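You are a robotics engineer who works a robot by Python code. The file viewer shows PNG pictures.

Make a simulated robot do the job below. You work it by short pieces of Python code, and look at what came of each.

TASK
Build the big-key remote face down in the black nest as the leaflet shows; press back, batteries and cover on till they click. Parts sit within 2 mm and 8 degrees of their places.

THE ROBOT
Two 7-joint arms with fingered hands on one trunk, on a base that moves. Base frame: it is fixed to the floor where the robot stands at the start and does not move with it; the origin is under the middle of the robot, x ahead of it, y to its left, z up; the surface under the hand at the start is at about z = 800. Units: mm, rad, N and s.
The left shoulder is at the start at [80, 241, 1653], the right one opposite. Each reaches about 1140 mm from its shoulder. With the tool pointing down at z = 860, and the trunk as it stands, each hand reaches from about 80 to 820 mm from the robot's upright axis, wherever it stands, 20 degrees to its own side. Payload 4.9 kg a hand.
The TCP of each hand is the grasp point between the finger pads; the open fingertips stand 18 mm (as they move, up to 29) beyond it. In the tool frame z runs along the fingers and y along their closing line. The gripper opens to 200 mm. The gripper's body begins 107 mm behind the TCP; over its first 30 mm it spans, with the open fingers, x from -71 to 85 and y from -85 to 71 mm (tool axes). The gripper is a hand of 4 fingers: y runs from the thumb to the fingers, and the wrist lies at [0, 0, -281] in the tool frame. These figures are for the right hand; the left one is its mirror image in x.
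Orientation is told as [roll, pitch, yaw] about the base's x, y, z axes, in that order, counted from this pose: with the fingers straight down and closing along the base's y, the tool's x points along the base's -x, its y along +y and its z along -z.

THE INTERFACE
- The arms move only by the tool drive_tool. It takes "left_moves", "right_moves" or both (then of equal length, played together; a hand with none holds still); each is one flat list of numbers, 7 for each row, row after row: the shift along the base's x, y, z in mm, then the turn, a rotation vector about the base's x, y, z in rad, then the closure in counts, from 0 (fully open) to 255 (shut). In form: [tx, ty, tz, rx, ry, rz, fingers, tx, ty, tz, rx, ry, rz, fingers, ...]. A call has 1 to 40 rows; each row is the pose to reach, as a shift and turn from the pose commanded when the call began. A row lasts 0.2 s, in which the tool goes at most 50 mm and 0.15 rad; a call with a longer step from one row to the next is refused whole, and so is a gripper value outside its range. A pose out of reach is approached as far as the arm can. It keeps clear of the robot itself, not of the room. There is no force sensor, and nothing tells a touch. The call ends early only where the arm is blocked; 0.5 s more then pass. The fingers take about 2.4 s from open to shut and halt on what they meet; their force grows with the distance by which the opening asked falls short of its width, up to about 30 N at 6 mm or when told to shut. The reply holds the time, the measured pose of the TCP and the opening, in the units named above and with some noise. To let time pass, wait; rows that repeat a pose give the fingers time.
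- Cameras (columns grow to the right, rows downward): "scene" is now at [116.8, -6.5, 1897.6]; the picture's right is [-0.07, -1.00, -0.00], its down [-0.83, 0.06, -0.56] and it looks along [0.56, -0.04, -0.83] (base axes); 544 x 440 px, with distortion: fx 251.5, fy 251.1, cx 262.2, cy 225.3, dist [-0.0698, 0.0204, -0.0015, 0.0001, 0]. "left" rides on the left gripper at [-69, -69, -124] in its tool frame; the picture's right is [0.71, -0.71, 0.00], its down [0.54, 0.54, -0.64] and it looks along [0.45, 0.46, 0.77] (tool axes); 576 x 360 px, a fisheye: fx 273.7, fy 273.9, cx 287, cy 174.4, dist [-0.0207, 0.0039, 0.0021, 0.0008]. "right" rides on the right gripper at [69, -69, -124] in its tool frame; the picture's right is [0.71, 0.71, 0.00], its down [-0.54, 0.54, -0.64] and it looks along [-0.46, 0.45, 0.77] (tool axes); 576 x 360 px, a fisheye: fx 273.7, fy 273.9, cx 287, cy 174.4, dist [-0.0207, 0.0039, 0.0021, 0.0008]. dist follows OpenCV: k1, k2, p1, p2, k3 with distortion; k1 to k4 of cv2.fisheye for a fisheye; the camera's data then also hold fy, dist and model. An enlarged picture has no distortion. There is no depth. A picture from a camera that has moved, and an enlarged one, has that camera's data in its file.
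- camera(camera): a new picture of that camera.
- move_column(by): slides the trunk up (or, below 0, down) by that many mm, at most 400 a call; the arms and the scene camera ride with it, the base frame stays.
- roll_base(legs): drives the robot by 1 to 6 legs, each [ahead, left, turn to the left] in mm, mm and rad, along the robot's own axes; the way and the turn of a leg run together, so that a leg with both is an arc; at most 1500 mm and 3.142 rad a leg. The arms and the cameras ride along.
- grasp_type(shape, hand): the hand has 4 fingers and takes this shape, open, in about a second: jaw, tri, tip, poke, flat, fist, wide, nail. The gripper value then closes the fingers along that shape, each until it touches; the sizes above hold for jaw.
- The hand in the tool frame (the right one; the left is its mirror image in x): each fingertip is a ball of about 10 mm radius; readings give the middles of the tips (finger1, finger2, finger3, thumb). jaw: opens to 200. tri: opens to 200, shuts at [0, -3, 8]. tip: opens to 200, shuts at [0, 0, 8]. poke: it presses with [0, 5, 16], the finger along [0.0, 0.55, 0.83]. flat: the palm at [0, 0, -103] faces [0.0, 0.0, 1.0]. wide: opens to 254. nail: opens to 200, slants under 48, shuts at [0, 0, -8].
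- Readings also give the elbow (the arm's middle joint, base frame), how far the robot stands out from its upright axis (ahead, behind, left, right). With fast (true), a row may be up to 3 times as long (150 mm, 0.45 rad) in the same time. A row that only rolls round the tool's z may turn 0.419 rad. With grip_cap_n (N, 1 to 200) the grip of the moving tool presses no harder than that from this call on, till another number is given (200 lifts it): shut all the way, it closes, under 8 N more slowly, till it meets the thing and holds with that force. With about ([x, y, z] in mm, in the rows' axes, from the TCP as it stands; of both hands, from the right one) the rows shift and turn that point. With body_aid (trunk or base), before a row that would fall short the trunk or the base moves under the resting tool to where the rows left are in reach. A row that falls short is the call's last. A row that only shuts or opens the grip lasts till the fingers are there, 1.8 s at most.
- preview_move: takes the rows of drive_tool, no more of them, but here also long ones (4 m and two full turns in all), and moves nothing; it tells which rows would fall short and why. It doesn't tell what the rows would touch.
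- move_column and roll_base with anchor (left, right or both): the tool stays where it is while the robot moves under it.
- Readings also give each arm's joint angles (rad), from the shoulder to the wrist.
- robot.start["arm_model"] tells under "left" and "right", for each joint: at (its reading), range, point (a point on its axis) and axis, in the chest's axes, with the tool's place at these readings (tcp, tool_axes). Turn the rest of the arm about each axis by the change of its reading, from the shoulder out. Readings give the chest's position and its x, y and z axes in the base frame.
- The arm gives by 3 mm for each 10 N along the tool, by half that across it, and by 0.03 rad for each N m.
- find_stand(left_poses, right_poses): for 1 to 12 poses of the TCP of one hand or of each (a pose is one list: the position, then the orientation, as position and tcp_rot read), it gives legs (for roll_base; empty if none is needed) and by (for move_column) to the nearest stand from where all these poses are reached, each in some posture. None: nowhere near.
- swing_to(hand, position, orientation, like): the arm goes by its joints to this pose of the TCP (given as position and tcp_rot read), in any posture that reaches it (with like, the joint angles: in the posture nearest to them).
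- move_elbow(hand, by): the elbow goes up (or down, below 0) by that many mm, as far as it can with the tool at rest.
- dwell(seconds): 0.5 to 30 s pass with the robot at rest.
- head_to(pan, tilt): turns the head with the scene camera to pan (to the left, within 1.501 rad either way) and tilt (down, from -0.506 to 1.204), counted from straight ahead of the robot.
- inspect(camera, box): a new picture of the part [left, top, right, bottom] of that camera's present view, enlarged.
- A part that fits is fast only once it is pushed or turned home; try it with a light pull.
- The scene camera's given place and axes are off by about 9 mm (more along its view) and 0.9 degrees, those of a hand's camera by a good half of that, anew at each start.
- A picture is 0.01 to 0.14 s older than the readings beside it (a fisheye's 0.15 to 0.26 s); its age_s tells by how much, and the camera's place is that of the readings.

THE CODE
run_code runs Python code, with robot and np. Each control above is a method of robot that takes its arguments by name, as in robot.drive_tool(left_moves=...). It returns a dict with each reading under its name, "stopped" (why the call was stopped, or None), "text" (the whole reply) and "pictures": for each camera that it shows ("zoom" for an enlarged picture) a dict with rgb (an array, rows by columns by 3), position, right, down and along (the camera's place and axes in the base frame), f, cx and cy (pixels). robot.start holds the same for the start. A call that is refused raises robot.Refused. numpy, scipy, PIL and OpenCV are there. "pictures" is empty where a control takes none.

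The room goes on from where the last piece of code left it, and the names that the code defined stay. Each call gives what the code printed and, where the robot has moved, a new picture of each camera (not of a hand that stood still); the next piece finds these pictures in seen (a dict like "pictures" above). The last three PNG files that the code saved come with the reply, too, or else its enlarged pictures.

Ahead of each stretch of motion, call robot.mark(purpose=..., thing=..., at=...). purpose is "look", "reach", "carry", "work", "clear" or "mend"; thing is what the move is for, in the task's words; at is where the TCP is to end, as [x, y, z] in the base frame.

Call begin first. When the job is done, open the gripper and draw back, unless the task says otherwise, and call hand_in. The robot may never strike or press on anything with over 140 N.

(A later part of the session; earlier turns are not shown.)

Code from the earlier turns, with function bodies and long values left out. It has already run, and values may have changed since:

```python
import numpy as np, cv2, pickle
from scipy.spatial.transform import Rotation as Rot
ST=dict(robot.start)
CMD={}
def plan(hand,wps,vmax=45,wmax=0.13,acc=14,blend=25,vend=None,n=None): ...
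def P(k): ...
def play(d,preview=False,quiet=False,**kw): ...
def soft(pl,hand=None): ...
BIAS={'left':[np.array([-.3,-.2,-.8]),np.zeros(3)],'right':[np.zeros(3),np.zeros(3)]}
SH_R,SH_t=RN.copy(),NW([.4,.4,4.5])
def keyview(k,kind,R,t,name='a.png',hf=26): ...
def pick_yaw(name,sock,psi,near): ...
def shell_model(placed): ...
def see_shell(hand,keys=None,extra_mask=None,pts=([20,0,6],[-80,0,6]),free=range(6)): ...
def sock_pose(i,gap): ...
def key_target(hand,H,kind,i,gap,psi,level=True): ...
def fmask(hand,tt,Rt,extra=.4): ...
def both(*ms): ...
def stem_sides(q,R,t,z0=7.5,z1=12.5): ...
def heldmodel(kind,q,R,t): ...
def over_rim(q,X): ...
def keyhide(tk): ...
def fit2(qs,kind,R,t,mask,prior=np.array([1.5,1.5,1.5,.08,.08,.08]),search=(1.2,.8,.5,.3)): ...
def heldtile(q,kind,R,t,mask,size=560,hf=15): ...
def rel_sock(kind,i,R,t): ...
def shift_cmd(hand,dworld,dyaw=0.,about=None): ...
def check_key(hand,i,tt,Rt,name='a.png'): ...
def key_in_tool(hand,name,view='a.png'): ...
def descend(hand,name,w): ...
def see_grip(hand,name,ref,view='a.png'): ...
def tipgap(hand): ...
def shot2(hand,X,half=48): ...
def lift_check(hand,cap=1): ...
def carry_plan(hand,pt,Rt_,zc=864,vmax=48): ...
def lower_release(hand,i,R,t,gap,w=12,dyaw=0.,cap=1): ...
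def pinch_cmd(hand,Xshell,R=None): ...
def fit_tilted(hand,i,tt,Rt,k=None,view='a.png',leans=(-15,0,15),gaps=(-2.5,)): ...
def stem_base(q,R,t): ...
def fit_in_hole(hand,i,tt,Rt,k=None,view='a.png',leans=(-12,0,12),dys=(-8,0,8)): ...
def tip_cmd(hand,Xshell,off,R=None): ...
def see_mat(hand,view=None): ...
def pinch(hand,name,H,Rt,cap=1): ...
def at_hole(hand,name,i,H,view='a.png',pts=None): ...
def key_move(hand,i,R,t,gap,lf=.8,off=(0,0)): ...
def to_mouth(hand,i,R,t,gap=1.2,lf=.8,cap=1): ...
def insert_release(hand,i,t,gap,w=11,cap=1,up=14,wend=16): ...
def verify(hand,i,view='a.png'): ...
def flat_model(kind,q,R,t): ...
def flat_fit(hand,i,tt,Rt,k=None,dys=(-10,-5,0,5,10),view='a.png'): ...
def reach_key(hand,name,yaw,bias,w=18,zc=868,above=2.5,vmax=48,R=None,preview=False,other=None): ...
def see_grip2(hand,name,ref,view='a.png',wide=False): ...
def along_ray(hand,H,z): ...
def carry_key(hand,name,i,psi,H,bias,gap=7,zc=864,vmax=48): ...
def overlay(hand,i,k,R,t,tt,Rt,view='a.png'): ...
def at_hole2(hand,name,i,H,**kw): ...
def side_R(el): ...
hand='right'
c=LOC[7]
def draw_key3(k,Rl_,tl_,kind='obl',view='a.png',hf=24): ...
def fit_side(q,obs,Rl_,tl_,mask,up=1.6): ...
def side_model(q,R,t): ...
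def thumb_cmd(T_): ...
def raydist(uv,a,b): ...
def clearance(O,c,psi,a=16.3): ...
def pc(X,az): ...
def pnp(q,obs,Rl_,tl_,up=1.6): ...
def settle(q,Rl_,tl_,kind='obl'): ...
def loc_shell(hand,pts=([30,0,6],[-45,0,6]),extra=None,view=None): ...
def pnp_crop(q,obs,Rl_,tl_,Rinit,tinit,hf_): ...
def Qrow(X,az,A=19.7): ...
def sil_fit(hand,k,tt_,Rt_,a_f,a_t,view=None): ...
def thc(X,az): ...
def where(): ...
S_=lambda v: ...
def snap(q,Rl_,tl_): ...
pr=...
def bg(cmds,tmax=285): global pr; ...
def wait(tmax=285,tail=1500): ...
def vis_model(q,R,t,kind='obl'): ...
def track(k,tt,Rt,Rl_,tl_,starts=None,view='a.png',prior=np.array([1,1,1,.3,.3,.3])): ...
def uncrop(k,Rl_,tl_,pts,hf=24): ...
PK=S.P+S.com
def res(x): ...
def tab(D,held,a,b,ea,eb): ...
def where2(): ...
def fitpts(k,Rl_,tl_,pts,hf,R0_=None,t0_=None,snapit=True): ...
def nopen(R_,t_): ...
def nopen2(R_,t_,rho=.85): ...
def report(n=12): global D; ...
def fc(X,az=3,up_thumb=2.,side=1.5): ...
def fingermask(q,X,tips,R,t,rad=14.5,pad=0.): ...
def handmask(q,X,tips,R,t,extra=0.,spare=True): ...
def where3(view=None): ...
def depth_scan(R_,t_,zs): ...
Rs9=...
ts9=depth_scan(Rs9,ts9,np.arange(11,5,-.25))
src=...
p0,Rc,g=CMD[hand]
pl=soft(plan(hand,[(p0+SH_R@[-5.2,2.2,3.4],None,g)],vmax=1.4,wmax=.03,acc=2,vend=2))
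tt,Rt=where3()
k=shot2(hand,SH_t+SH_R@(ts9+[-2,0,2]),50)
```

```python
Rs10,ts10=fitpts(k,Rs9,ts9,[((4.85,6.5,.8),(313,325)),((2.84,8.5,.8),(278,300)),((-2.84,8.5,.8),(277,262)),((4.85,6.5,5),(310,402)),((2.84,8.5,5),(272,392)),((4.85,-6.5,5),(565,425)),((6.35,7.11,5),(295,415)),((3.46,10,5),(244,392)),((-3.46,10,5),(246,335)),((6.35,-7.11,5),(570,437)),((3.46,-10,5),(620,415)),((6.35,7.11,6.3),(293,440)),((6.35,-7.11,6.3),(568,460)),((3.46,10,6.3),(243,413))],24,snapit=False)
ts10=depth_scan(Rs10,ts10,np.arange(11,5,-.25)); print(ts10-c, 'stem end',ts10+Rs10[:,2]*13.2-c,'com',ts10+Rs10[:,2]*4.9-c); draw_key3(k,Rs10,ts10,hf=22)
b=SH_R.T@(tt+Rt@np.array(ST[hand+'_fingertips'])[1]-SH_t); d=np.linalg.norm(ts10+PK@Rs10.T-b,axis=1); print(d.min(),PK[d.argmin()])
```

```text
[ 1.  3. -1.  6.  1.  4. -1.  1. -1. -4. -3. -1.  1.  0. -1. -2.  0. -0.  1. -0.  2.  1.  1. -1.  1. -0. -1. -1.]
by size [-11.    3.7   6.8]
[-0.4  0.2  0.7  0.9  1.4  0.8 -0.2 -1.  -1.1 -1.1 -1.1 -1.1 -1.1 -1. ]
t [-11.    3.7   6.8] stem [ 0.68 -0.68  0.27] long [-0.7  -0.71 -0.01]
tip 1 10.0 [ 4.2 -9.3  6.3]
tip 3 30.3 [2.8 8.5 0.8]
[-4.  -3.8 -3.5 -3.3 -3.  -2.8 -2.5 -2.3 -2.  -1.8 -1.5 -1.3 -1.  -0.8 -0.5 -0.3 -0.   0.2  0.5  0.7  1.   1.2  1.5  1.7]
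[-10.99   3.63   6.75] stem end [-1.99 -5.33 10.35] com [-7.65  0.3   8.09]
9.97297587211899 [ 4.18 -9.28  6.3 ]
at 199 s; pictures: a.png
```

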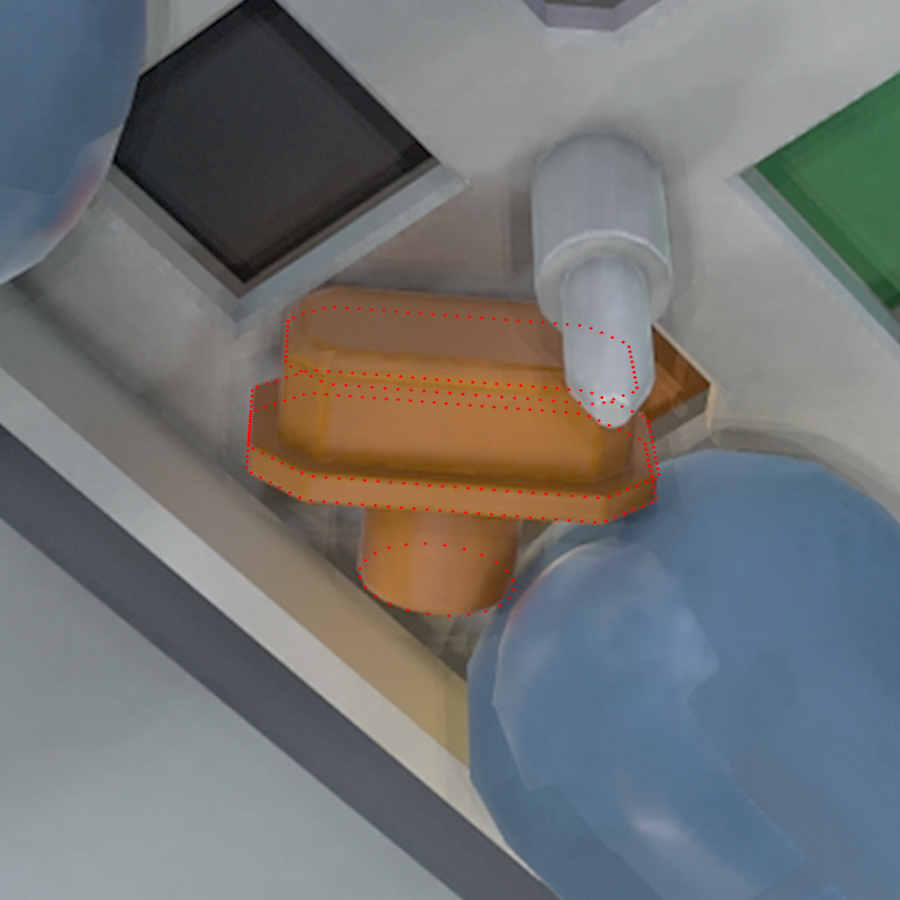

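```python
pickle.dump(nopen2(Rs10,ts10),open('kcur.pkl','wb'))
src=open('kx2.py').read().replace("S0=[12.5,.3,14.7]","S0=[7.2,2.7,18]").replace('cem9','cem10')
a=src.index("    return np.where(up>.88"); b=src.index("if __name__")
src=src[:a]+"""    st=D[:,n+6:n+9]; az=np.degrees(np.arctan2(st[:,1],st[:,0])); com=t+4.9*st
    return np.where(up>.88,1.2,np.where((np.abs(lz)<.1)&(up>0),1-(np.abs(az)/45)**1.5*.7-.08*np.abs(com[:,1]+1.8)**1.5-.05*np.maximum(0,com[:,0]+9),-.5))-.25*np.maximum(0,f-.7),up
"""+src[b:]
src=src.replace("M0={'a':[8,-1,19, 2,-3,22, -5,-3,24],'bb':[11,3,17, 6,5,17, 1,5,20]}","M0={'a':[11,8,15.5, 6,8,15, 1.5,6,15],'bb':[8,5,16, 3,5,15.3, -2,2,15.5]}").replace("[2.5,2.5,1.8]*3","[1.8,1.8,1.]*3").replace("T[-1]+[1,0,3]","T[-1]+[3,0,.5]")
open('kx3.py','w').write(src); bg([['kx3.py','a',4],['kx3.py','bb',4]],290)
```

```text
[ 0.    0.    0.13 -0.11 -0.02  0.  ]
0 None 0 0.5 0.74 up 0.03 flat 0.93 down 0.0 f 0.1 [11.8, 7.9, 15.9, 4.9, 8.0, 15.5, 1.1, 6.5, 15.6] [-16.7   0.6   6.5   0.8  -0.5   0.3]
1 0.54 0.8 up 0.04 flat 0.94 down 0.0 f 0.1 [11.6, 7.4, 16.2, 3.5, 8.3, 15.3, 1.3, 7.3, 16.1] [-16.8   0.4   6.5   0.8  -0.4   0.3]

1 None 0 0.26 0.57 up 0.05 flat 0.93 down 0.0 f 0.1 [7.9, 5.1, 16.1, 1.9, 5.0, 15.9, -1.6, 2.6, 15.4] [-20.7   0.5   6.5   0.7  -0.6   0.3]
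1 0.38 0.69 up 0.1 flat 0.87 down 0.0 f 0.2 [8.3, 5.0, 16.2, 2.0, 5.4, 15.9, -0.9, 3.1, 15.8] [-20.   -0.    6.5   0.7  -0.6   0.3]
at 199 s; pictures: none, as the robot has not moved
```

```python
wait(200,800)
import kx3
for mode in ('a','bb'):
    m_,C_=pickle.load(open('cem10_%s.pkl'%mode,'rb')); D,tr_=kx3.ens(np.repeat(m_[None],60,0),np.random.default_rng(1),.7,trace=True); print(mode,np.round(m_,1),np.round(np.percentile(D[:,11],[50,90]),1))
    for j,b,R1,t1 in tr_[1::2]: print(j,np.round(b[:,1].mean(0)-c,1),'az',np.round(np.percentile(np.degrees(np.arctan2(R1[:,1,2],R1[:,0,2])),[10,50,90])),'up',np.round(np.percentile(R1[:,2,2],[10,50,90]),2),'com',np.round(np.median(t1+4.9*R1[:,:,2],0)-c,1))
```

```text
0 0 0 0.5 0.74 up 0.03 flat 0.93 down 0.0 f 0.1 [11.8, 7.9, 15.9, 4.9, 8.0, 15.5, 1.1, 6.5, 15.6] [-16.7   0.6   6.5   0.8  -0.5   0.3]
1 0.54 0.8 up 0.04 flat 0.94 down 0.0 f 0.1 [11.6, 7.4, 16.2, 3.5, 8.3, 15.3, 1.3, 7.3, 16.1] [-16.8   0.4   6.5   0.8  -0.4   0.3]
2 0.63 0.87 up 0.09 flat 0.88 down 0.0 f 0.2 [11.6, 7.7, 16.0, 3.5, 7.9, 15.2, 1.0, 7.3, 16.3] [-16.6   0.1   6.5   0.9  -0.4   0.3]
3 0.68 0.93 up 0.13 flat 0.85 down 0.0 f 0.2 [11.9, 7.5, 16.0, 3.3, 7.5, 15.3, 1.3, 7.5, 16.5] [-16.7  -0.    6.5   0.9  -0.4   0.3]

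1 0 0 0.26 0.57 up 0.05 flat 0.93 down 0.0 f 0.1 [7.9, 5.1, 16.1, 1.9, 5.0, 15.9, -1.6, 2.6, 15.4] [-20.7   0.5   6.5   0.7  -0.6   0.3]
1 0.38 0.69 up 0.1 flat 0.87 down 0.0 f 0.2 [8.3, 5.0, 16.2, 2.0, 5.4, 15.9, -0.9, 3.1, 15.8] [-20.   -0.    6.5   0.7  -0.6   0.3]
2 0.46 0.87 up 0.16 flat 0.8 down 0.0 f 0.2 [8.2, 5.1, 16.3, 1.2, 6.3, 15.7, -0.5, 3.6, 15.7] [-19.5  -0.2   6.5   0.8  -0.5   0.3]
3 0.49 0.9 up 0.18 flat 0.81 down 0.0 f 0.2 [8.7, 4.7, 16.3, 1.5, 7.2, 15.6, 0.1, 4.5, 15.6] [-19.6  -1.    6.5   0.8  -0.5   0.3]

a [11.9  7.5 16.   3.3  7.5 15.3  1.3  7.5 16.5] [0.2 0.5]
1 [ 7.3  2.7 18. ] az [-45. -45. -45.] up [0.28 0.28 0.29] com [-7.7  0.3  8.3]
1 [ 8.6  4.1 17.4] az [-45. -45. -45.] up [0.33 0.34 0.36] com [-8.   0.7  8.2]
1 [10.1  5.6 16.7] az [-45. -45. -45.] up [0.34 0.34 0.34] com [-7.9  0.6  8.1]
1 [11.5  7.1 16. ] az [-45. -45. -45.] up [0.34 0.34 0.34] com [-7.9  0.6  8.1]
2 [10.7  7.4 15.7] az [-45. -45. -45.] up [0.34 0.34 0.34] com [-7.9  0.6  8.1]
2 [ 8.2  7.4 15.5] az [-45. -44. -41.] up [0.34 0.34 0.34] com [-8.   0.6  8.1]
2 [ 5.7  7.4 15.2] az [-37. -35. -33.] up [0.34 0.34 0.35] com [-9.4  0.6  8.1]
3 [ 3.5  7.4 15. ] az [-39. -28. -19.] up [0.33 0.35 0.42] com [-10.8  -1.    8.2]
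4 [ 1.5  7.4 16.2] az [-43. -16.  -9.] up [0.34 0.34 0.52] com [-12.5  -3.1   8.1]
4 [ 3.6  7.5 16.8] az [-38. -15.  -5.] up [0.33 0.34 0.79] com [-13.   -3.4   8.1]
bb [ 8.7  4.7 16.3  1.5  7.2 15.6  0.1  4.5 15.6] [0.4 1.1]
1 [ 7.3  2.7 18. ] az [-45. -45. -45.] up [0.28 0.28 0.29] com [-7.7  0.3  8.3]
1 [ 8.   3.8 16.9] az [-46. -45. -45.] up [0.33 0.34 0.36] com [-8.   0.7  8.2]
2 [ 8.6  4.6 16.2] az [-46. -45. -45.] up [0.33 0.34 0.34] com [-7.9  0.6  8.1]
2 [ 6.4  5.5 15.8] az [-41. -39. -37.] up [0.34 0.34 0.35] com [-8.6  0.8  8.1]
2 [ 4.2  6.2 15.6] az [-41. -38. -31.] up [0.34 0.35 0.41] com [-10.4   0.5   8.2]
3 [ 1.8  7.  15.3] az [-44. -19. -11.] up [0.33 0.4  0.57] com [-12.9  -2.9   8.3]
3 [ 0.4  5.  15.4] az [-32.  -9.   8.] up [0.33 0.36 0.78] com [-15.5  -3.2   8.2]
4 [ 1.2  4.4 15.7] az [-45. -14.  16.] up [0.34 0.34 0.9 ] com [-16.5  -3.6   8.1]
at 199 s; pictures: none, as the robot has not moved
```

```python
FO=np.array(ST[hand+'_fingertips'])[1].copy(); BIAS[hand][0]=np.array([-1.1,5.,-.8])
pl=soft(plan(hand,[fc((10.5,4,17.3)),fc((11.5,7.3,15.5)),fc((4.2,7.5,15.1))],vmax=2.5,wmax=.03,acc=2.5,vend=1.2,blend=2)); play({hand:pl},quiet=True); print(len(pl)); tt,Rt=where3()
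k=shot2(hand,SH_t+SH_R@(ts10+[0,-2,2]),50); draw_key3(k,Rs10,ts10,hf=24)
```

```text
10
shell seen off by [-0.38  0.63 -0.63] [-0.04  0.02 -0.03] {'n': 634, 'med': 0.021, 'inl': 0.96}
bias [-0.85  5.71 -0.83] [0.15 0.03 0.22]
finger [ 4.42  8.31 15.05] [-1.1 25.7 -8.5] thumb [-47.37   7.    16.62]
at 202 s; pictures: scene, right, a.png
```

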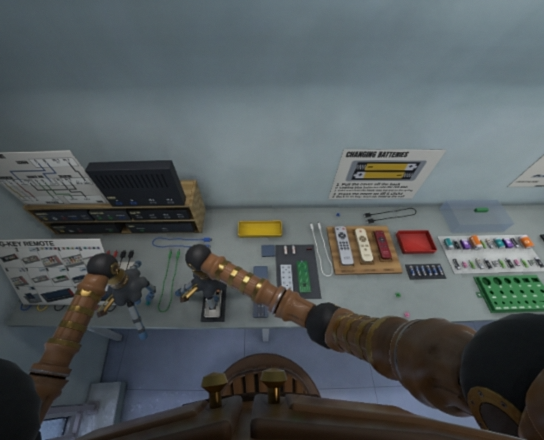

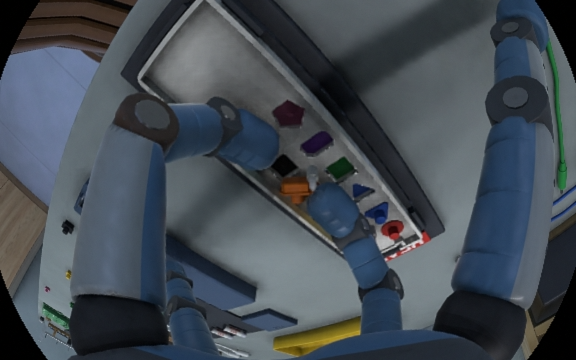

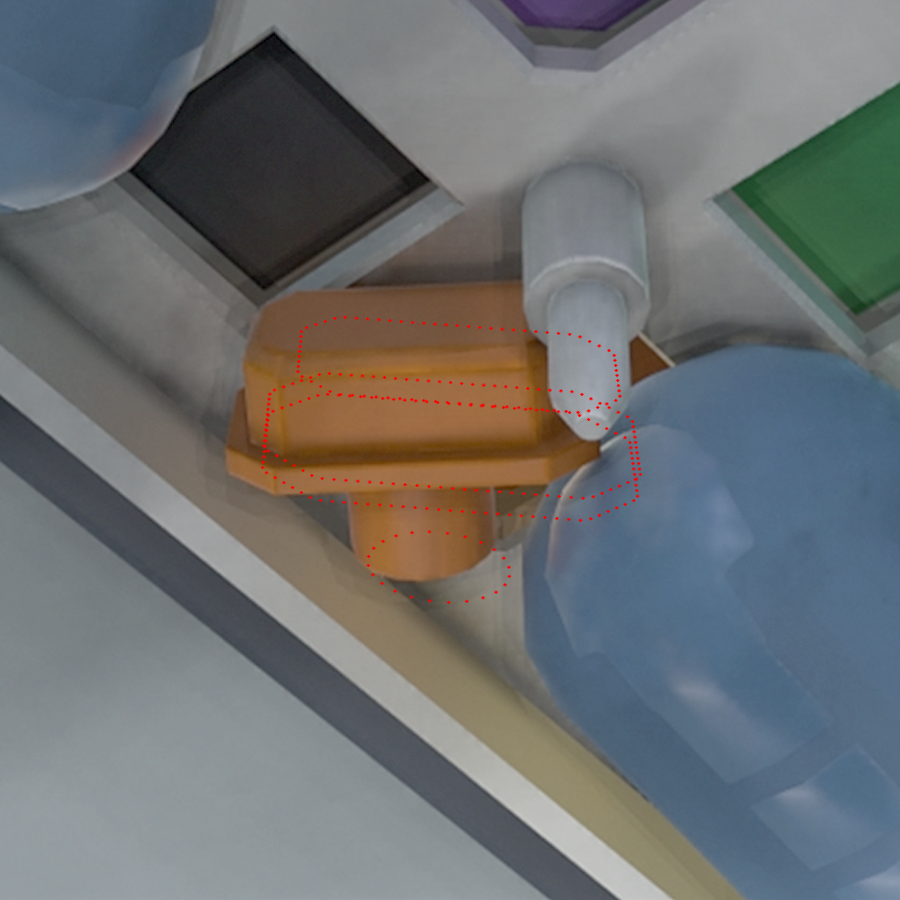

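```python
def flatrep(R_,t_):
    print('t',t_-c,'az',round(np.degrees(np.arctan2(R_[1,2],R_[0,2]))),'stem end',t_+R_[:,2]*13.2-c,'com',t_+R_[:,2]*4.9-c)
    b=SH_R.T@(tt+Rt@np.array(ST[hand+'_fingertips'])[1]-SH_t); d=np.linalg.norm(t_+PK@R_.T-b,axis=1); print('tip',round(d.min(),1),PK[d.argmin()])
Rs11,ts11=fitpts(k,Rs10,ts10,[((4.85,6.5,.8),(287,374)),((4.85,-6.5,.8),(535,368)),((2.84,8.5,.8),(247,365)),((4.85,6.5,5),(288,450)),((2.84,8.5,5),(250,440)),((4.85,-6.5,5),(538,443)),((6.35,7.11,5),(277,466)),((3.46,10,5),(227,450)),((6.35,-7.11,5),(548,458)),((6.35,7.11,6.3),(276,493)),((6.35,-7.11,6.3),(547,485)),((3.46,10,6.3),(227,473)),((3.46,-10,6.3),(597,458)),((-4.,5.7,0),(300,293))],24,snapit=False)
ts11=depth_scan(Rs11,ts11,np.arange(9,5,-.25)); flatrep(Rs11,ts11); draw_key3(k,Rs11,ts11,hf=22)
```

```text
[-1.  3.  0.  2.  0.  1.  0.  2.  1. -1. -1.  1. -0.  0. -2. -3.  1. -0.  1. -2.  1. -3. -2. -3.  1. -2.  0.  5.]
by size [-13.3   1.9   5.7]
[-1.2 -0.9 -0.8 -0.3  0.1 -0.2 -1.1 -1.1 -1.1 -1.  -0.9 -1.  -1.  -1.7]
t [-13.3   1.9   5.7] stem [ 0.74 -0.6   0.3 ] long [-0.64 -0.77  0.06]
tip 1 8.9 [  3.5 -10.    6.3]
tip 3 31.3 [4.  6.2 0. ]
[-1.9 -1.6 -1.4 -1.2 -0.9 -0.7 -0.5 -0.2  0.   0.3  0.5  0.7  1.   1.2  1.5  1.7]
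t [-13.98   2.51   6.75] az -39 stem end [-4.18 -5.37 10.76] com [-10.34  -0.41   8.24]
tip 8.9 [  3.46 -10.     6.3 ]
at 202 s; pictures: a.png
```

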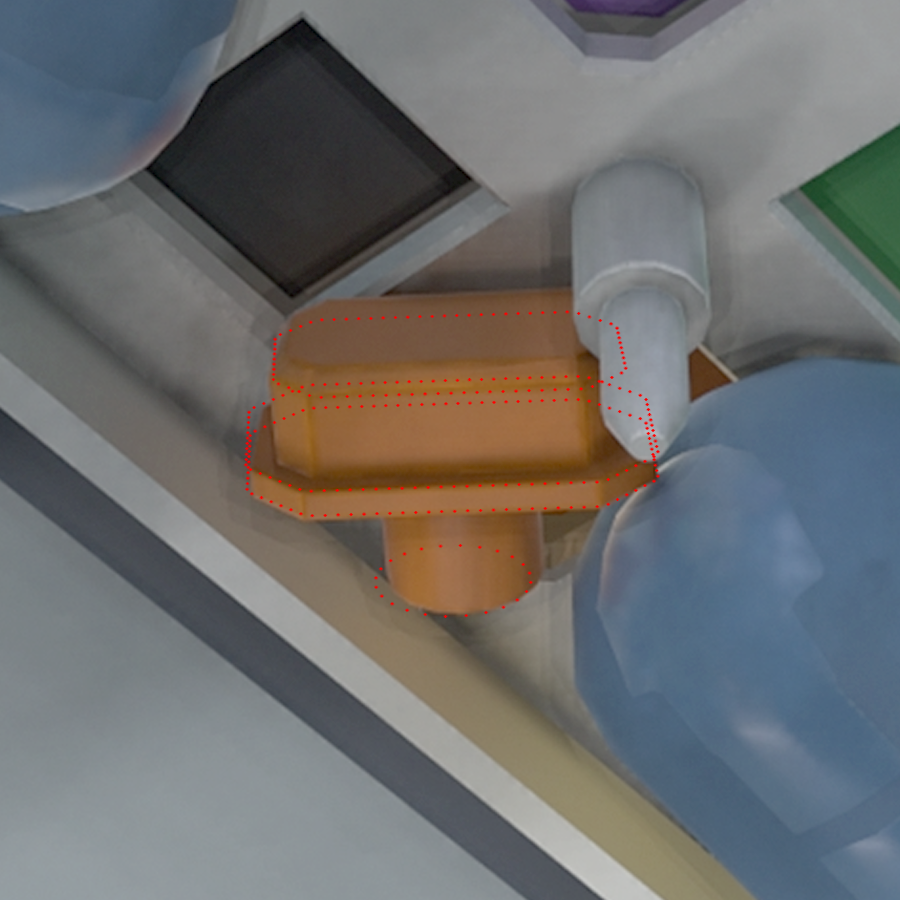

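```python
pickle.dump(nopen2(Rs11,ts11),open('kcur.pkl','wb'))
src=open('kx.py').read()
src=src.replace("A=np.radians([a for a,d in SUP['obl']]+[270]); WN=np.c_[np.cos(A),np.sin(A),0*A]; WD=np.r_[np.array([d-1.1 for a,d in SUP['obl']])+WN[:8]@c,26.5]; WZ=np.r_[[2.2]*8,8.5]","A=np.radians([0,90,180,270,270]); WN=np.c_[np.cos(A),np.sin(A),0*A]; WD=np.r_[7.25+WN[:4]@(c-[23,0,0]),26.5]; WZ=np.r_[[2.2]*4,8.5]").replace("(B,9,s.np_","(B,5,s.np_").replace("(s.B,9,s.np_","(s.B,5,s.np_")
open('ky.py','w').write(src)
src=open('kx2.py').read().replace('from kx import','from ky import').replace("S0=[12.5,.3,14.7]","S0=[4.8,8.3,15.05]").replace('cem9','cem11')
src=src.replace("np.exp(rng.uniform(np.log(.1),0,B)),10.,","np.exp(rng.uniform(np.log(.1),np.log(.6),B)),rng.uniform(8.8,9.8,B),").replace("off=rng.uniform(1.6,3.1,B)","off=rng.uniform(3,3.8,B)").replace("[:,1]+[2,0,0]","[:,1]+[2.5,0,0]")
src=src.replace("M0={'a':[8,-1,19, 2,-3,22, -5,-3,24],'bb':[11,3,17, 6,5,17, 1,5,20]}","M0={'a':[1.5,7,15.2, -2,2,15.5, -8,-2,17, -17,-3,20],'bb':[1,6,15.2, 4,-2,15.5, -6,-3,16, -18,-3,19]}").replace("[2.5,2.5,1.8]*3","[1.8,1.5,1.2]*4").replace("t-[-10,0,4],axis=1)-8","t-[-22,0,4],axis=1)-14").replace("speed=.17","speed=.2").replace("(up>0),.5,","(up>0),.25,").replace("<130","<110")
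open('ky2.py','w').write(src); bg([['ky2.py','a',6],['ky2.py','bb',6]],290)
```

```text
[ 0.01 -0.    0.13  0.01 -0.13 -0.  ]
0 None 0 0.65 1.0 up 0.59 flat 0.02 down 0.0 f 0.1 [0.9, 7.0, 15.3, -2.5, 1.7, 15.5, -8.2, -2.2, 17.0, -16.6, -3.3, 20.5] [-34.7   0.3   6.5  -0.7  -0.6   0.3]
1 0.76 1.0 up 0.73 flat 0.0 down 0.0 f 0.1 [1.2, 6.9, 15.5, -2.0, 1.4, 15.8, -8.1, -2.3, 16.5, -15.7, -3.4, 20.9] [-47.8   2.6   6.5   0.   -0.9   0.3]
2 0.89 1.0 up 0.87 flat 0.0 down 0.0 f 0.1 [1.4, 7.2, 15.7, -2.2, 1.6, 15.9, -7.6, -2.4, 16.4, -15.5, -3.4, 21.2] 

1 None 0 0.45 0.96 up 0.37 flat 0.01 down 0.0 f 0.3 [0.3, 6.4, 15.5, 4.4, -1.3, 15.6, -5.8, -2.8, 16.2, -18.3, -3.6, 19.5] [-38.    3.2   6.5   0.7  -0.4   0.3]
1 0.53 0.99 up 0.45 flat 0.01 down 0.0 f 0.2 [0.2, 6.6, 15.7, 4.6, -1.0, 16.0, -5.8, -2.4, 16.4, -16.9, -4.1, 19.6] [-43.    0.5   6.5  -0.4  -0.8   0.3]
2 0.66 1.0 up 0.62 flat 0.0 down 0.0 f 0.1 [-0.4, 6.3, 16.0, 4.8, -0.7, 16.4, -5.7, -2.8, 16.7, -16.5, -4.7, 20.5] [-39.3   1.5   6.5   0.1  -0.9   0.3]
at 202 s; pictures: none, as the robot has not moved
```

```python
wait(290,1000)
```

```text
0 0 0 0.65 1.0 up 0.59 flat 0.02 down 0.0 f 0.1 [0.9, 7.0, 15.3, -2.5, 1.7, 15.5, -8.2, -2.2, 17.0, -16.6, -3.3, 20.5] [-34.7   0.3   6.5  -0.7  -0.6   0.3]
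1 0.76 1.0 up 0.73 flat 0.0 down 0.0 f 0.1 [1.2, 6.9, 15.5, -2.0, 1.4, 15.8, -8.1, -2.3, 16.5, -15.7, -3.4, 20.9] [-47.8   2.6   6.5   0.   -0.9   0.3]
2 0.89 1.0 up 0.87 flat 0.0 down 0.0 f 0.1 [1.4, 7.2, 15.7, -2.2, 1.6, 15.9, -7.6, -2.4, 16.4, -15.5, -3.4, 21.2] 
3 0.86 1.0 up 0.83 flat 0.0 down 0.0 f 0.1 [1.4, 7.4, 15.9, -1.8, 1.4, 15.8, -7.8, -2.2, 16.4, -15.2, -3.7, 21.3] 
4 0.9 1.0 up 0.88 flat 0.0 down 0.0 f 0.1 [1.2, 7.2, 16.0, -1.9, 1.3, 15.9, -7.2, -2.4, 16.5, -15.0, -4.2, 21.4] 
5 0.89 1.0 up 0.87 flat 0.0 down 0.0 f 0.1 [1.1, 7.0, 16.0, -2.1, 1.0, 15.9, -7.1, -2.6, 16.3, -14.5, -4.0, 21.3] [-39.7   1.    6.5   0.2  -0.9   0.3]

1 0 0 0.45 0.96 up 0.37 flat 0.01 down 0.0 f 0.3 [0.3, 6.4, 15.5, 4.4, -1.3, 15.6, -5.8, -2.8, 16.2, -18.3, -3.6, 19.5] [-38.    3.2   6.5   0.7  -0.4   0.3]
1 0.53 0.99 up 0.45 flat 0.01 down 0.0 f 0.2 [0.2, 6.6, 15.7, 4.6, -1.0, 16.0, -5.8, -2.4, 16.4, -16.9, -4.1, 19.6] [-43.    0.5   6.5  -0.4  -0.8   0.3]
2 0.66 1.0 up 0.62 flat 0.0 down 0.0 f 0.1 [-0.4, 6.3, 16.0, 4.8, -0.7, 16.4, -5.7, -2.8, 16.7, -16.5, -4.7, 20.5] [-39.3   1.5   6.5   0.1  -0.9   0.3]
3 0.81 1.0 up 0.78 flat 0.01 down 0.0 f 0.1 [-0.5, 5.9, 15.9, 5.3, -0.4, 16.4, -6.0, -3.4, 17.1, -16.7, -5.2, 20.8] [-58.4   1.1   6.5   0.2  -0.8   0.3]
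4 0.84 1.0 up 0.82 flat 0.0 down 0.0 f 0.1 [-0.5, 5.8, 15.9, 5.7, -0.5, 16.6, -6.0, -3.3, 17.4, -16.2, -5.1, 20.8] [-21.7   3.    6.1  -0.9   0.2   0.4]
5 0.9 1.0 up 0.88 flat 0.0 down 0.0 f 0.1 [-0.7, 5.5, 15.7, 5.3, -0.3, 16.9, -6.4, -3.5, 17.5, -16.1, -5.2, 20.8] 

at 202 s; pictures: none, as the robot has not moved
```

```python
FO=np.array(ST[hand+'_fingertips'])[1].copy()
pl=soft(plan(hand,[fc((1.1,7,15.8)),fc((-2.1,1,15.9))],vmax=1.6,wmax=.03,acc=2,vend=1.5,blend=2)); play({hand:pl},quiet=True); print(len(pl)); tt,Rt=where3()
k=shot2(hand,SH_t+SH_R@(ts11+[-2,-2,2]),50); draw_key3(k,Rs11,ts11,hf=26)
```

```text
9
shell seen off by [-0.68  0.93 -0.06] [-0.04  0.03 -0.04] {'n': 619, 'med': 0.028, 'inl': 0.95}
bias [-0.47  5.17 -0.95] [0.2  0.01 0.23]
finger [-1.7   0.56 15.77] [-1.1 25.7 -8.5] thumb [-53.48  -0.75  17.33]
at 203 s; pictures: scene, right, a.png
```

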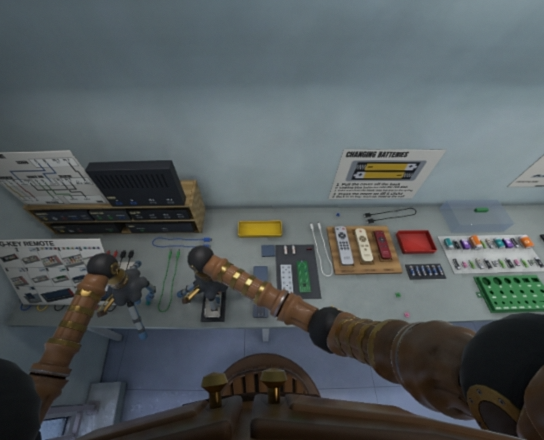

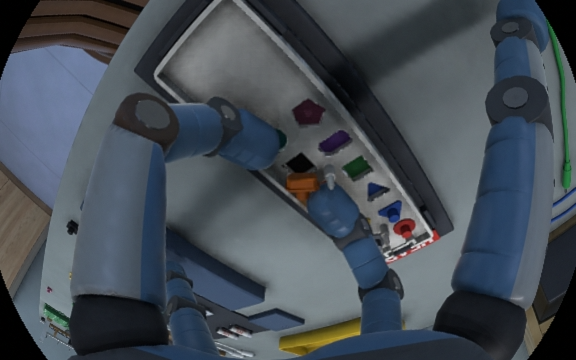

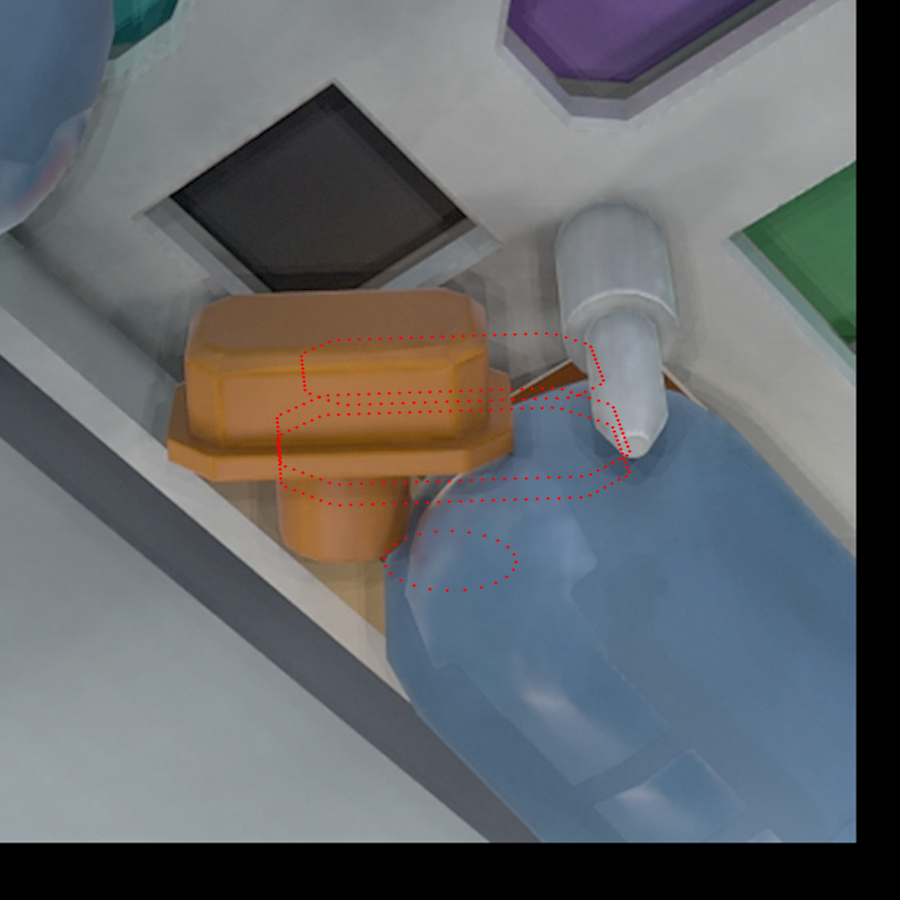

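```python
Rs12,ts12=fitpts(k,Rs11,ts11,[((4.85,6.5,.8),(218,372)),((4.85,-6.5,.8),(455,366)),((2.84,8.5,.8),(186,358)),((2.84,-8.5,.8),(488,345)),((4.85,6.5,5),(222,445)),((2.84,8.5,5),(189,432)),((4.85,-6.5,5),(457,437)),((6.35,7.11,5),(210,455)),((3.46,10,5),(168,438)),((6.35,-7.11,5),(467,447)),((3.46,-10,5),(513,425)),((6.35,7.11,6.3),(210,480)),((6.35,-7.11,6.3),(467,472)),((3.46,10,6.3),(169,459)),((3.46,-10,6.3),(513,450)),((-4.05,6.2,0),(232,296)),((-4.05,-6.2,0),(445,290))],26,snapit=False)
import ky
def depth_scan(R_,t_,zs):
    q=P(k); ray_=SH_R.T@(SH_t+SH_R@t_-q['position']); ray_/=-ray_[2]; ts=[t_+ray_*(t_[2]-z) for z in zs]; pen=ky.Sim([R_]*len(ts),ts,.3,.85).pen0; print(np.round(pen,1)); return ts[int(np.argmax(pen>.05))]
ts12=depth_scan(Rs12,ts12,np.arange(9,3,-.25)); flatrep(Rs12,ts12); draw_key3(k,Rs12,ts12,hf=22)
```

```text
[-0.  2. -1.  1. -1.  2.  0.  4.  0. -1.  1. -1. -1. -0.  0.  1. -3. -2. -0.  1.  3. -1.  1. -2.  0. -2. -2. -2.  3. -3. -0.  2. -0.  1.]
by size [-20.7  -0.4   7.9]
[ 2.5  2.7  2.9  3.   2.4  1.9  0.9 -0.1 -1.1 -1.1 -1.  -1.3 -1.8 -2.3]
t [-20.7  -0.4   7.9] stem [ 0.77 -0.57  0.27] long [-0.59 -0.8  -0.01]
tip 1 9.3 [ 1.  -3.7 13.2]
tip 3 29.0 [3.3 6.9 0. ]
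[-1.9 -1.8 -1.5 -1.3 -1.  -0.8 -0.5 -0.3 -0.   0.2  0.5  0.7  1.   1.2  1.5  1.7  2.   2.2  2.5  2.7  3.   3.2  3.5  3.7]
t [-19.94  -1.04   6.75] az -37 stem end [-9.75 -8.62 10.37] com [-16.16  -3.85   8.09]
tip 9.5 [ 1.97 -3.42 13.2 ]
at 203 s; pictures: a.png
```

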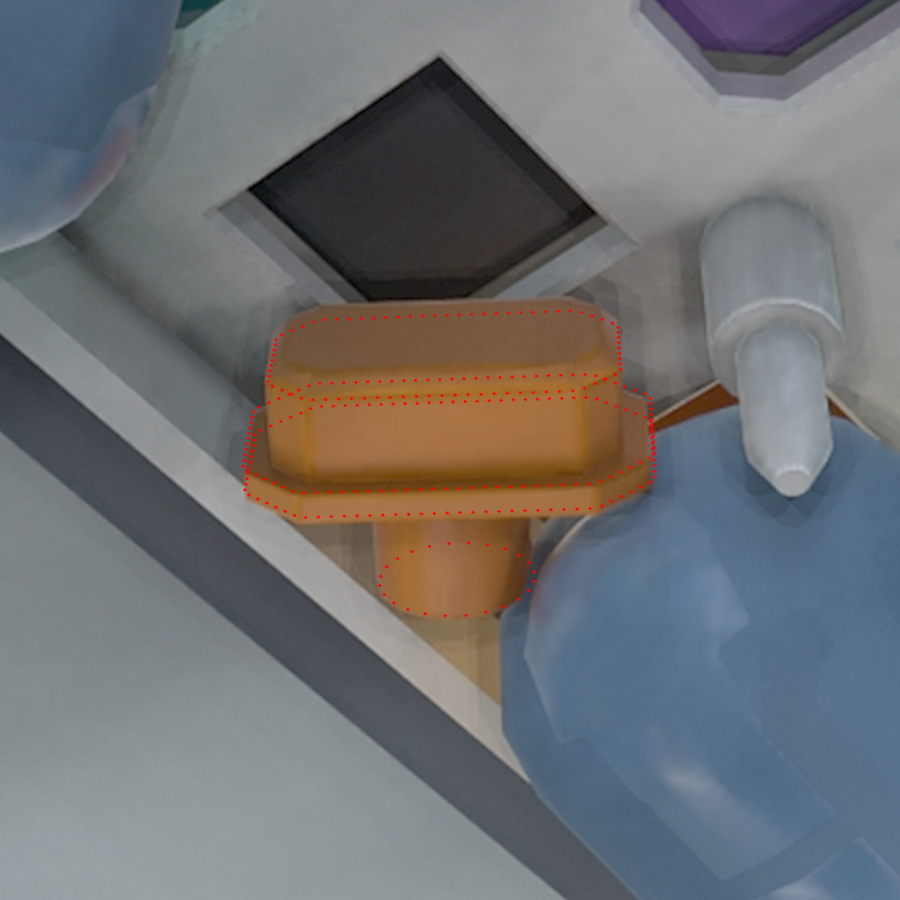

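```python
pickle.dump((Rs12,ts12+[0,0,.05]),open('kcur.pkl','wb'))
src=open('ky2.py').read().replace("S0=[4.8,8.3,15.05]","S0=[-1.3,.6,15.8]").replace('cem11','cem12').replace("np.log(.1),np.log(.6)","np.log(.15),np.log(1.)").replace("rng.uniform(8.8,9.8,B)","rng.uniform(9,9.8,B)")
src=src.replace("M0={'a':[1.5,7,15.2, -2,2,15.5, -8,-2,17, -17,-3,20],'bb':[1,6,15.2, 4,-2,15.5, -6,-3,16, -18,-3,19]}","M0={'a':[-5,-1,16, -10,-2.6,16.5, -15,-3,19, -20,-3,22],'bb':[2,-6,18, -4,-9,20, -11,-6,20, -19,-3,22]}")
open('ky3.py','w').write(src); bg([['ky3.py','a',6],['ky3.py','bb',6]],290)
```

```text
0 None 0 0.47 0.93 up 0.63 flat 0.1 down 0.0 f 0.5 [-5.2, -0.9, 16.1, -8.7, -3.1, 16.4, -14.8, -3.2, 19.2, -20.2, -2.9, 22.3] [-53.2   0.    6.5  -0.3  -0.8   0.3]
1 0.53 0.97 up 0.61 flat 0.08 down 0.0 f 0.4 [-4.9, -0.7, 16.1, -7.8, -3.2, 16.5, -13.6, -3.0, 19.2, -19.9, -2.2, 22.7] [-45.2  -0.2   6.5  -0.4  -0.8   0.3]
2 0.64 1.0 up 0.68 flat 0.05 down 0.0 f 0.3 [-4.7, -0.9, 16.6, -7.9, -3.1, 16.2, -13.1, -3.4, 19.3, -19.5, -2.4, 23.1] [-47.4   0.9   6.5  -0.4  -0.8   0.3]

1 None 0 0.73 1.0 up 0.59 flat 0.01 down 0.0 f 0.3 [2.5, -5.1, 18.4, -4.3, -8.9, 20.7, -11.3, -5.8, 20.2, -18.2, -3.5, 22.5] [-26.6   6.5   6.5  -0.8   0.4   0.3]
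1 0.8 1.0 up 0.74 flat 0.01 down 0.0 f 0.2 [3.0, -5.0, 18.6, -4.8, -8.9, 21.0, -11.3, -6.1, 20.6, -18.3, -3.8, 23.2] [-27.1   5.2   7.2  -0.8   0.5   0.2]
2 0.82 1.0 up 0.75 flat 0.01 down 0.0 f 0.1 [2.8, -4.6, 18.3, -5.8, -9.3, 21.1, -11.6, -5.9, 20.9, -18.2, -3.2, 23.2] [-25.4   2.7   6.3  -0.8   0.4   0.4]
at 203 s; pictures: none, as the robot has not moved
```

```python
wait(200,500)
import ky3
for mode in ('a','bb'):
    m_,C_=pickle.load(open('cem12_%s.pkl'%mode,'rb')); D,tr_=ky3.ens(np.repeat(m_[None],60,0),np.random.default_rng(1),.7,trace=True); print(mode,np.round(m_,1),'f',np.round(np.percentile(D[:,-10],[50,90]),1),'up',np.round(np.percentile(D[:,-4],[5,15,50]),2),np.round(np.median(D[:,-9:],0),1))
    for j,b,R1,t1 in tr_[1::2]: print(j,np.round(b[:,1].mean(0)-c,1),'az',np.round(np.percentile(np.degrees(np.arctan2(R1[:,1,2],R1[:,0,2])),[10,50,90])),'up',np.round(np.percentile(R1[:,2,2],[10,50,90]),2),'com',np.round(np.median(t1+4.9*R1[:,:,2],0)-c,1))
```

```text
0 0 9   6.5  -0.4  -0.8   0.3]
3 0.63 0.98 up 0.66 flat 0.04 down 0.0 f 0.3 [-4.4, -0.7, 16.6, -6.7, -2.9, 16.3, -12.9, -3.4, 19.4, -19.8, -2.3, 23.3] [-42.8   2.    6.5  -0.4  -0.8   0.3]
4 0.71 1.0 up 0.73 flat 0.02 down 0.0 f 0.3 [-4.1, -0.6, 16.3, -6.4, -2.7, 16.4, -13.1, -3.4, 19.4, -19.7, -2.1, 23.4] [-40.9   1.7   6.6  -0.3  -0.7   0.3]
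5 0.69 0.99 up 0.69 flat 0.02 down 0.0 f 0.3 [-4.2, -0.4, 16.6, -5.6, -2.7, 16.4, -11.9, -3.4, 19.5, -19.6, -1.9, 23.9] [-56.6   4.1   6.5  -0.2  -0.8   0.3]

1 0 6, -5.9, 20.9, -18.2, -3.2, 23.2] [-25.4   2.7   6.3  -0.8   0.4   0.4]
3 0.88 1.0 up 0.84 flat 0.0 down 0.0 f 0.1 [3.4, -4.9, 18.6, -5.4, -9.6, 21.7, -10.5, -6.1, 21.3, -17.9, -3.8, 23.3] [-26.8   6.3   6.1  -0.9   0.    0.4]
4 0.94 1.0 up 0.92 flat 0.0 down 0.0 f 0.1 [3.0, -4.8, 18.7, -5.4, -9.7, 21.6, -10.5, -6.1, 21.9, -18.1, -4.0, 23.8] 
5 0.92 1.0 up 0.88 flat 0.0 down 0.0 f 0.1 [2.9, -4.9, 18.9, -5.3, -9.5, 21.5, -10.4, -5.9, 22.3, -18.6, -4.1, 24.2] [-20.5  -0.7   6.1   0.7  -0.6   0.4]

a [ -4.2  -0.4  16.6  -5.6  -2.7  16.4 -11.9  -3.4  19.5 -19.6  -1.9  23.9] f [0.6 1.2] up [0.62 0.82 1.  ] [-38.9  -0.6   2.2   0.    0.    1.   -0.7  -0.5   0. ]
1 [-1.2  0.6 15.8] az [-37. -37. -37.] up [0.28 0.28 0.28] com [-16.2  -3.8   8.3]
1 [-3.1 -0.1 16.2] az [-44. -42. -41.] up [0.38 0.4  0.41] com [-17.3  -3.9   8.1]
2 [-4.1 -0.5 16.4] az [-47. -45. -43.] up [0.4  0.44 0.46] com [-18.2  -3.8   8.1]
3 [-5.6 -2.6 16.2] az [-56. -53. -49.] up [0.39 0.51 0.56] com [-20.2  -3.8   7.9]
3 [-8.1 -3.  17.5] az [-62. -59. -57.] up [0.52 0.65 0.73] com [-22.   -3.1   7. ]
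3 [-10.7  -3.3  18.8] az [-74. -69. -60.] up [0.69 0.78 0.86] com [-22.9  -2.7   7. ]
4 [-12.8  -3.2  20. ] az [-84. -78. -66.] up [0.75 0.82 0.88] com [-23.7  -2.6   7.9]
4 [-15.4  -2.7  21.5] az [-96. -83. -61.] up [0.77 0.83 0.91] com [-25.1  -2.5   8.8]
4 [-18.1  -2.2  23. ] az [-105.  -69.   23.] up [0.71 0.86 1.  ] com [-30.5  -2.8   8.8]
5 [-19.1  -2.   25.1] az [-111.  -60.  113.] up [0.69 0.91 1.  ] com [-36.9  -2.8   8.2]
bb [  2.9  -4.9  18.9  -5.3  -9.5  21.5 -10.4  -5.9  22.3 -18.6  -4.1  24.2] f [0.2 0.3] up [0.86 0.86 0.95] [-22.8   1.6   0.8  -0.   -0.3   1.   -0.6  -0.8  -0.2]
1 [-1.2  0.6 15.8] az [-37. -37. -37.] up [0.28 0.28 0.28] com [-16.2  -3.8   8.3]
1 [ 0.1 -1.2 16.8] az [-37. -37. -37.] up [0.38 0.39 0.39] com [-16.6  -3.5   8.1]
1 [ 1.5 -3.1 17.8] az [-39. -38. -37.] up [0.38 0.42 0.45] com [-16.9  -3.4   8.1]
2 [ 2.9 -4.9 18.7] az [-39. -38. -37.] up [0.37 0.41 0.46] com [-16.9  -3.4   8.1]
2 [ 0.6 -6.3 19.4] az [-39. -38. -37.] up [0.37 0.41 0.46] com [-16.9  -3.4   8.1]
2 [-1.9 -7.7 20.2] az [-39. -38. -37.] up [0.37 0.42 0.46] com [-16.9  -3.4   8.1]
2 [-4.5 -9.2 21. ] az [-41. -38. -38.] up [0.39 0.43 0.49] com [-17.1  -3.4   8.1]
3 [-6.4 -8.8 21.5] az [-46. -40. -38.] up [0.45 0.52 0.59] com [-18.2  -2.8   8. ]
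3 [-8.8 -7.1 21.9] az [-56. -46. -30.] up [0.63 0.72 0.8 ] com [-20.4  -1.3   7.2]
4 [-10.3  -6.1  22.1] az [-75. -56. -34.] up [0.76 0.85 0.91] com [-21.6  -0.3   6.3]
4 [-13.2  -5.4  22.7] az [-128.  -94.  -45.] up [0.86 0.94 0.95] com [-22.6   0.2   5.5]
4 [-16.   -4.8  23.4] az [-122. -102.  -46.] up [0.86 0.95 0.96] com [-22.8   0.4   5.4]
5 [-18.4  -4.3  23.9] az [-132. -101.  -45.] up [0.87 0.94 0.96] com [-23.    0.4   5.4]
5 [-17.6  -4.2  26.8] az [-119.  -96.  -45.] up [0.86 0.94 0.96] com [-22.9   0.4   5.4]
at 203 s; pictures: none, as the robot has not moved
```

```python
FO=np.array(ST[hand+'_fingertips'])[1].copy()
pl=soft(plan(hand,[fc((2.5,-4,19)),fc((1,-8,21.5)),fc((-4,-9.6,21.7)),fc((-8.6,-7.3,21.9))],vmax=2.4,wmax=.03,acc=2,vend=1.,blend=2)); play({hand:pl},quiet=True); print(len(pl)); tt,Rt=where3()
k=shot2(hand,SH_t+SH_R@(ts12+[0,0,2]),50); draw_key3(k,Rs12,ts12,hf=24)
```

```text
13
shell seen off by [0.37 0.68 0.17] [-0.01 -0.04  0.02] {'n': 710, 'med': 0.035, 'inl': 0.97}
bias [-0.67  5.03 -1.97] [0.19 0.02 0.22]
finger [-8.79 -7.37 20.87] [-1.1 25.7 -8.5] thumb [-60.57  -8.67  22.43]
at 206 s; pictures: scene, right, a.png
```

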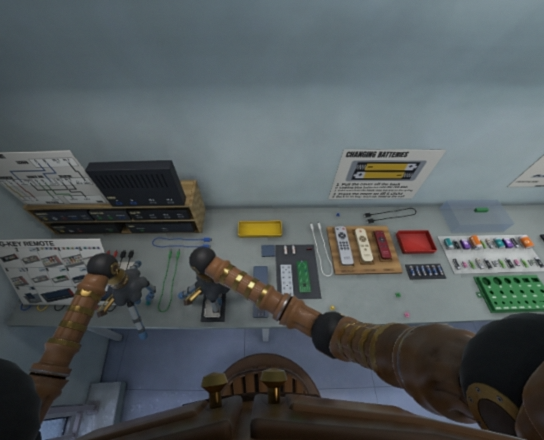

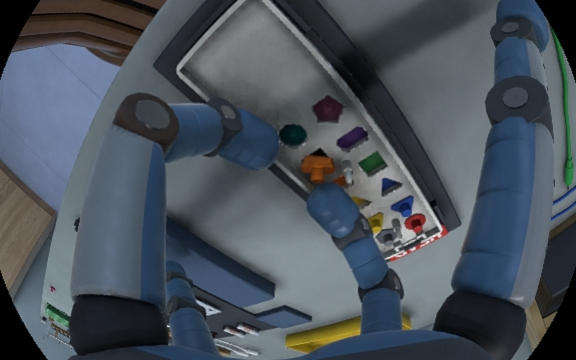

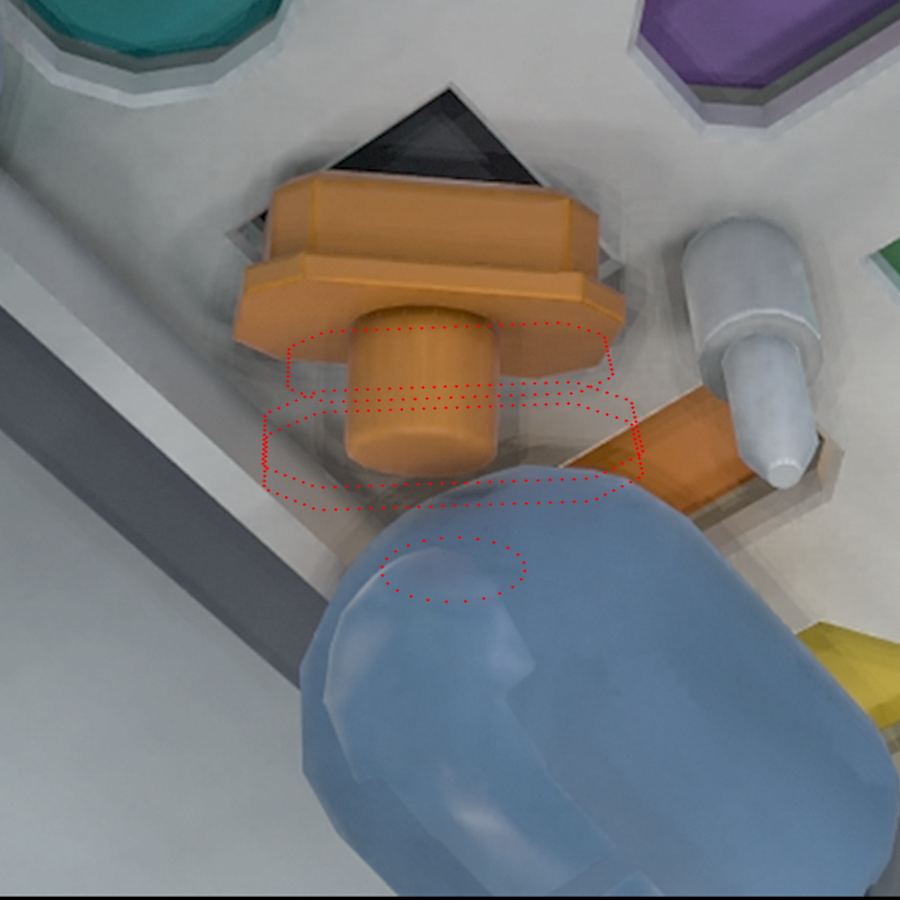

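```python
print(ST['clock'])
R0_=Rot.from_rotvec(Rs12[:,1]*np.radians(35)).as_matrix()@Rs12; print(np.round(R0_[:,2],2))
Rs13,ts13=fitpts(k,Rs12,ts12,[((4.85,6.5,.8),(315,180)),((4.85,-6.5,.8),(570,197)),((2.84,8.5,.8),(272,192)),((2.84,-8.5,.8),(598,213)),((6.35,7.11,5),(305,253)),((6.35,-7.11,5),(583,273)),((3.46,10,5),(246,267)),((3.46,-10,5),(624,294)),((6.35,7.11,6.3),(302,278)),((6.35,-7.11,6.3),(583,301)),((3.46,10,6.3),(243,292)),((3.46,-10,6.3),(625,318)),((-3.46,10,6.3),(234,338)),((-3.46,-10,6.3),(603,363)),((0,0,13.2),(421,451))],24,R0_,c+[-23,0,3],snapit=False)
ts13=depth_scan(Rs13,ts13,np.arange(7,-2,-.25)); flatrep(Rs13,ts13); draw_key3(k,Rs13,ts13,hf=22)
```

```text
206.1
[ 0.5  -0.38  0.78]
[ 1.  3. -1.  3.  1.  3.  0.  4. -1. -0.  0. -1. -2.  0.  2.  0.  0. -1. -0. -3. -1. -1.  2. -0. -1. -3. -0. -2.  0.  0.]
by size [-24.9   1.8   2.4]
[ 3.9  3.   2.4  1.8  1.1  0.8  0.4 -0.2 -1.1 -1.1 -1.1 -1.  -1.4 -2.4]
t [-24.9   1.8   2.4] stem [ 0.4  -0.39  0.83] long [-0.71 -0.71  0.01]
tip 1 12.4 [-2.7 -2.7 13.2]
tip 3 31.9 [ 3.5 10.   6.3]
[-2.9 -2.7 -2.5 -2.4 -2.2 -2.  -1.9 -1.7 -1.5 -1.4 -1.2 -1.1 -1.  -0.9 -0.8 -0.7 -0.6 -0.6 -0.4 -0.3 -0.2 -0.1  0.2  0.4  0.6  0.9  1.1  1.4  1.6  1.8  2.1  2.3  2.6  2.8  3.1  3.3]
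t [-24.35   1.47   1.5 ] az -44 stem end [-19.13  -3.64  12.49] com [-22.41  -0.42   5.58]
tip 12.7 [-1.98 -3.42 13.2 ]
at 206 s; pictures: a.png
```

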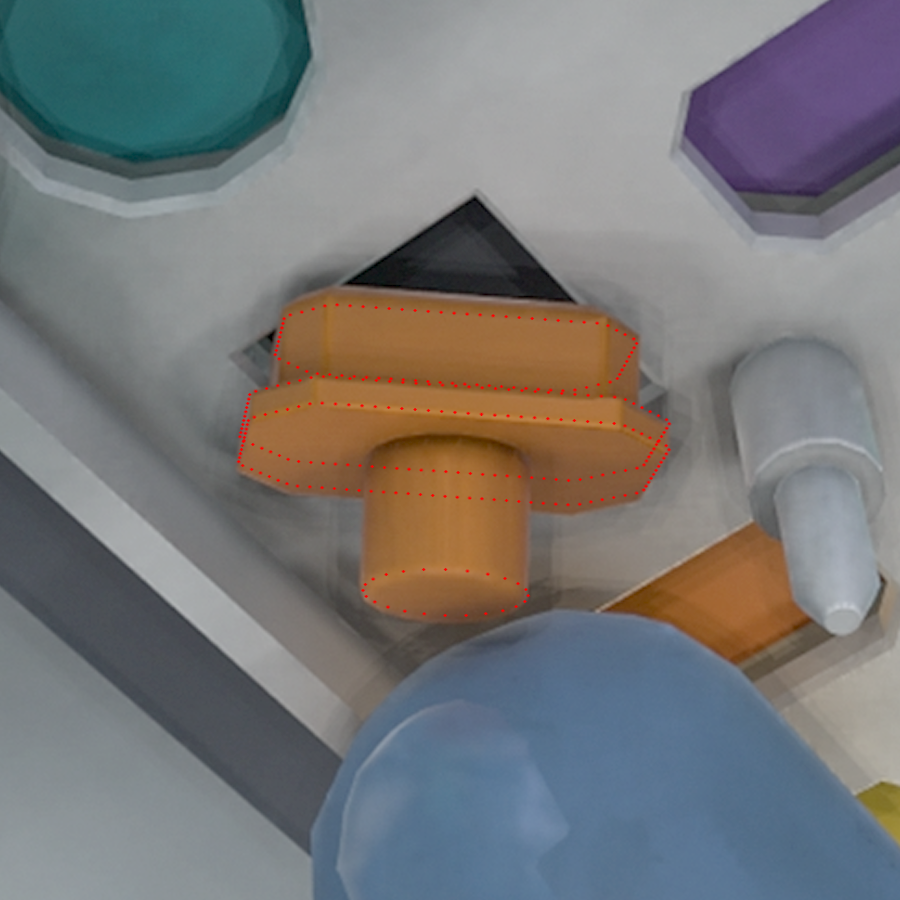

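```python
robot.mark(purpose='mend',thing='orange key',at=[float(x) for x in fc((-15.5,-5,21.5))[0]])
pl=soft(plan(hand,[fc((-15.5,-5,21.5))],vmax=1.5,wmax=.03,acc=2,vend=1.,blend=2)); play({hand:pl},quiet=True); print(len(pl)); tt,Rt=where3()
k=shot2(hand,SH_t+SH_R@(ts13+[0,0,5]),50); draw_key3(k,Rs13,ts13,hf=24)
```

```text
8
shell seen off by [ 0.21  0.5  -0.87] [-0.04 -0.03 -0.01] {'n': 707, 'med': 0.037, 'inl': 0.97}
bias [-0.96  5.26 -1.18] [0.2  0.05 0.23]
finger [-15.8   -4.71  22.26] [-1.1 25.7 -8.5] thumb [-67.58  -6.02  23.85]
at 208 s; pictures: scene, right, a.png
```

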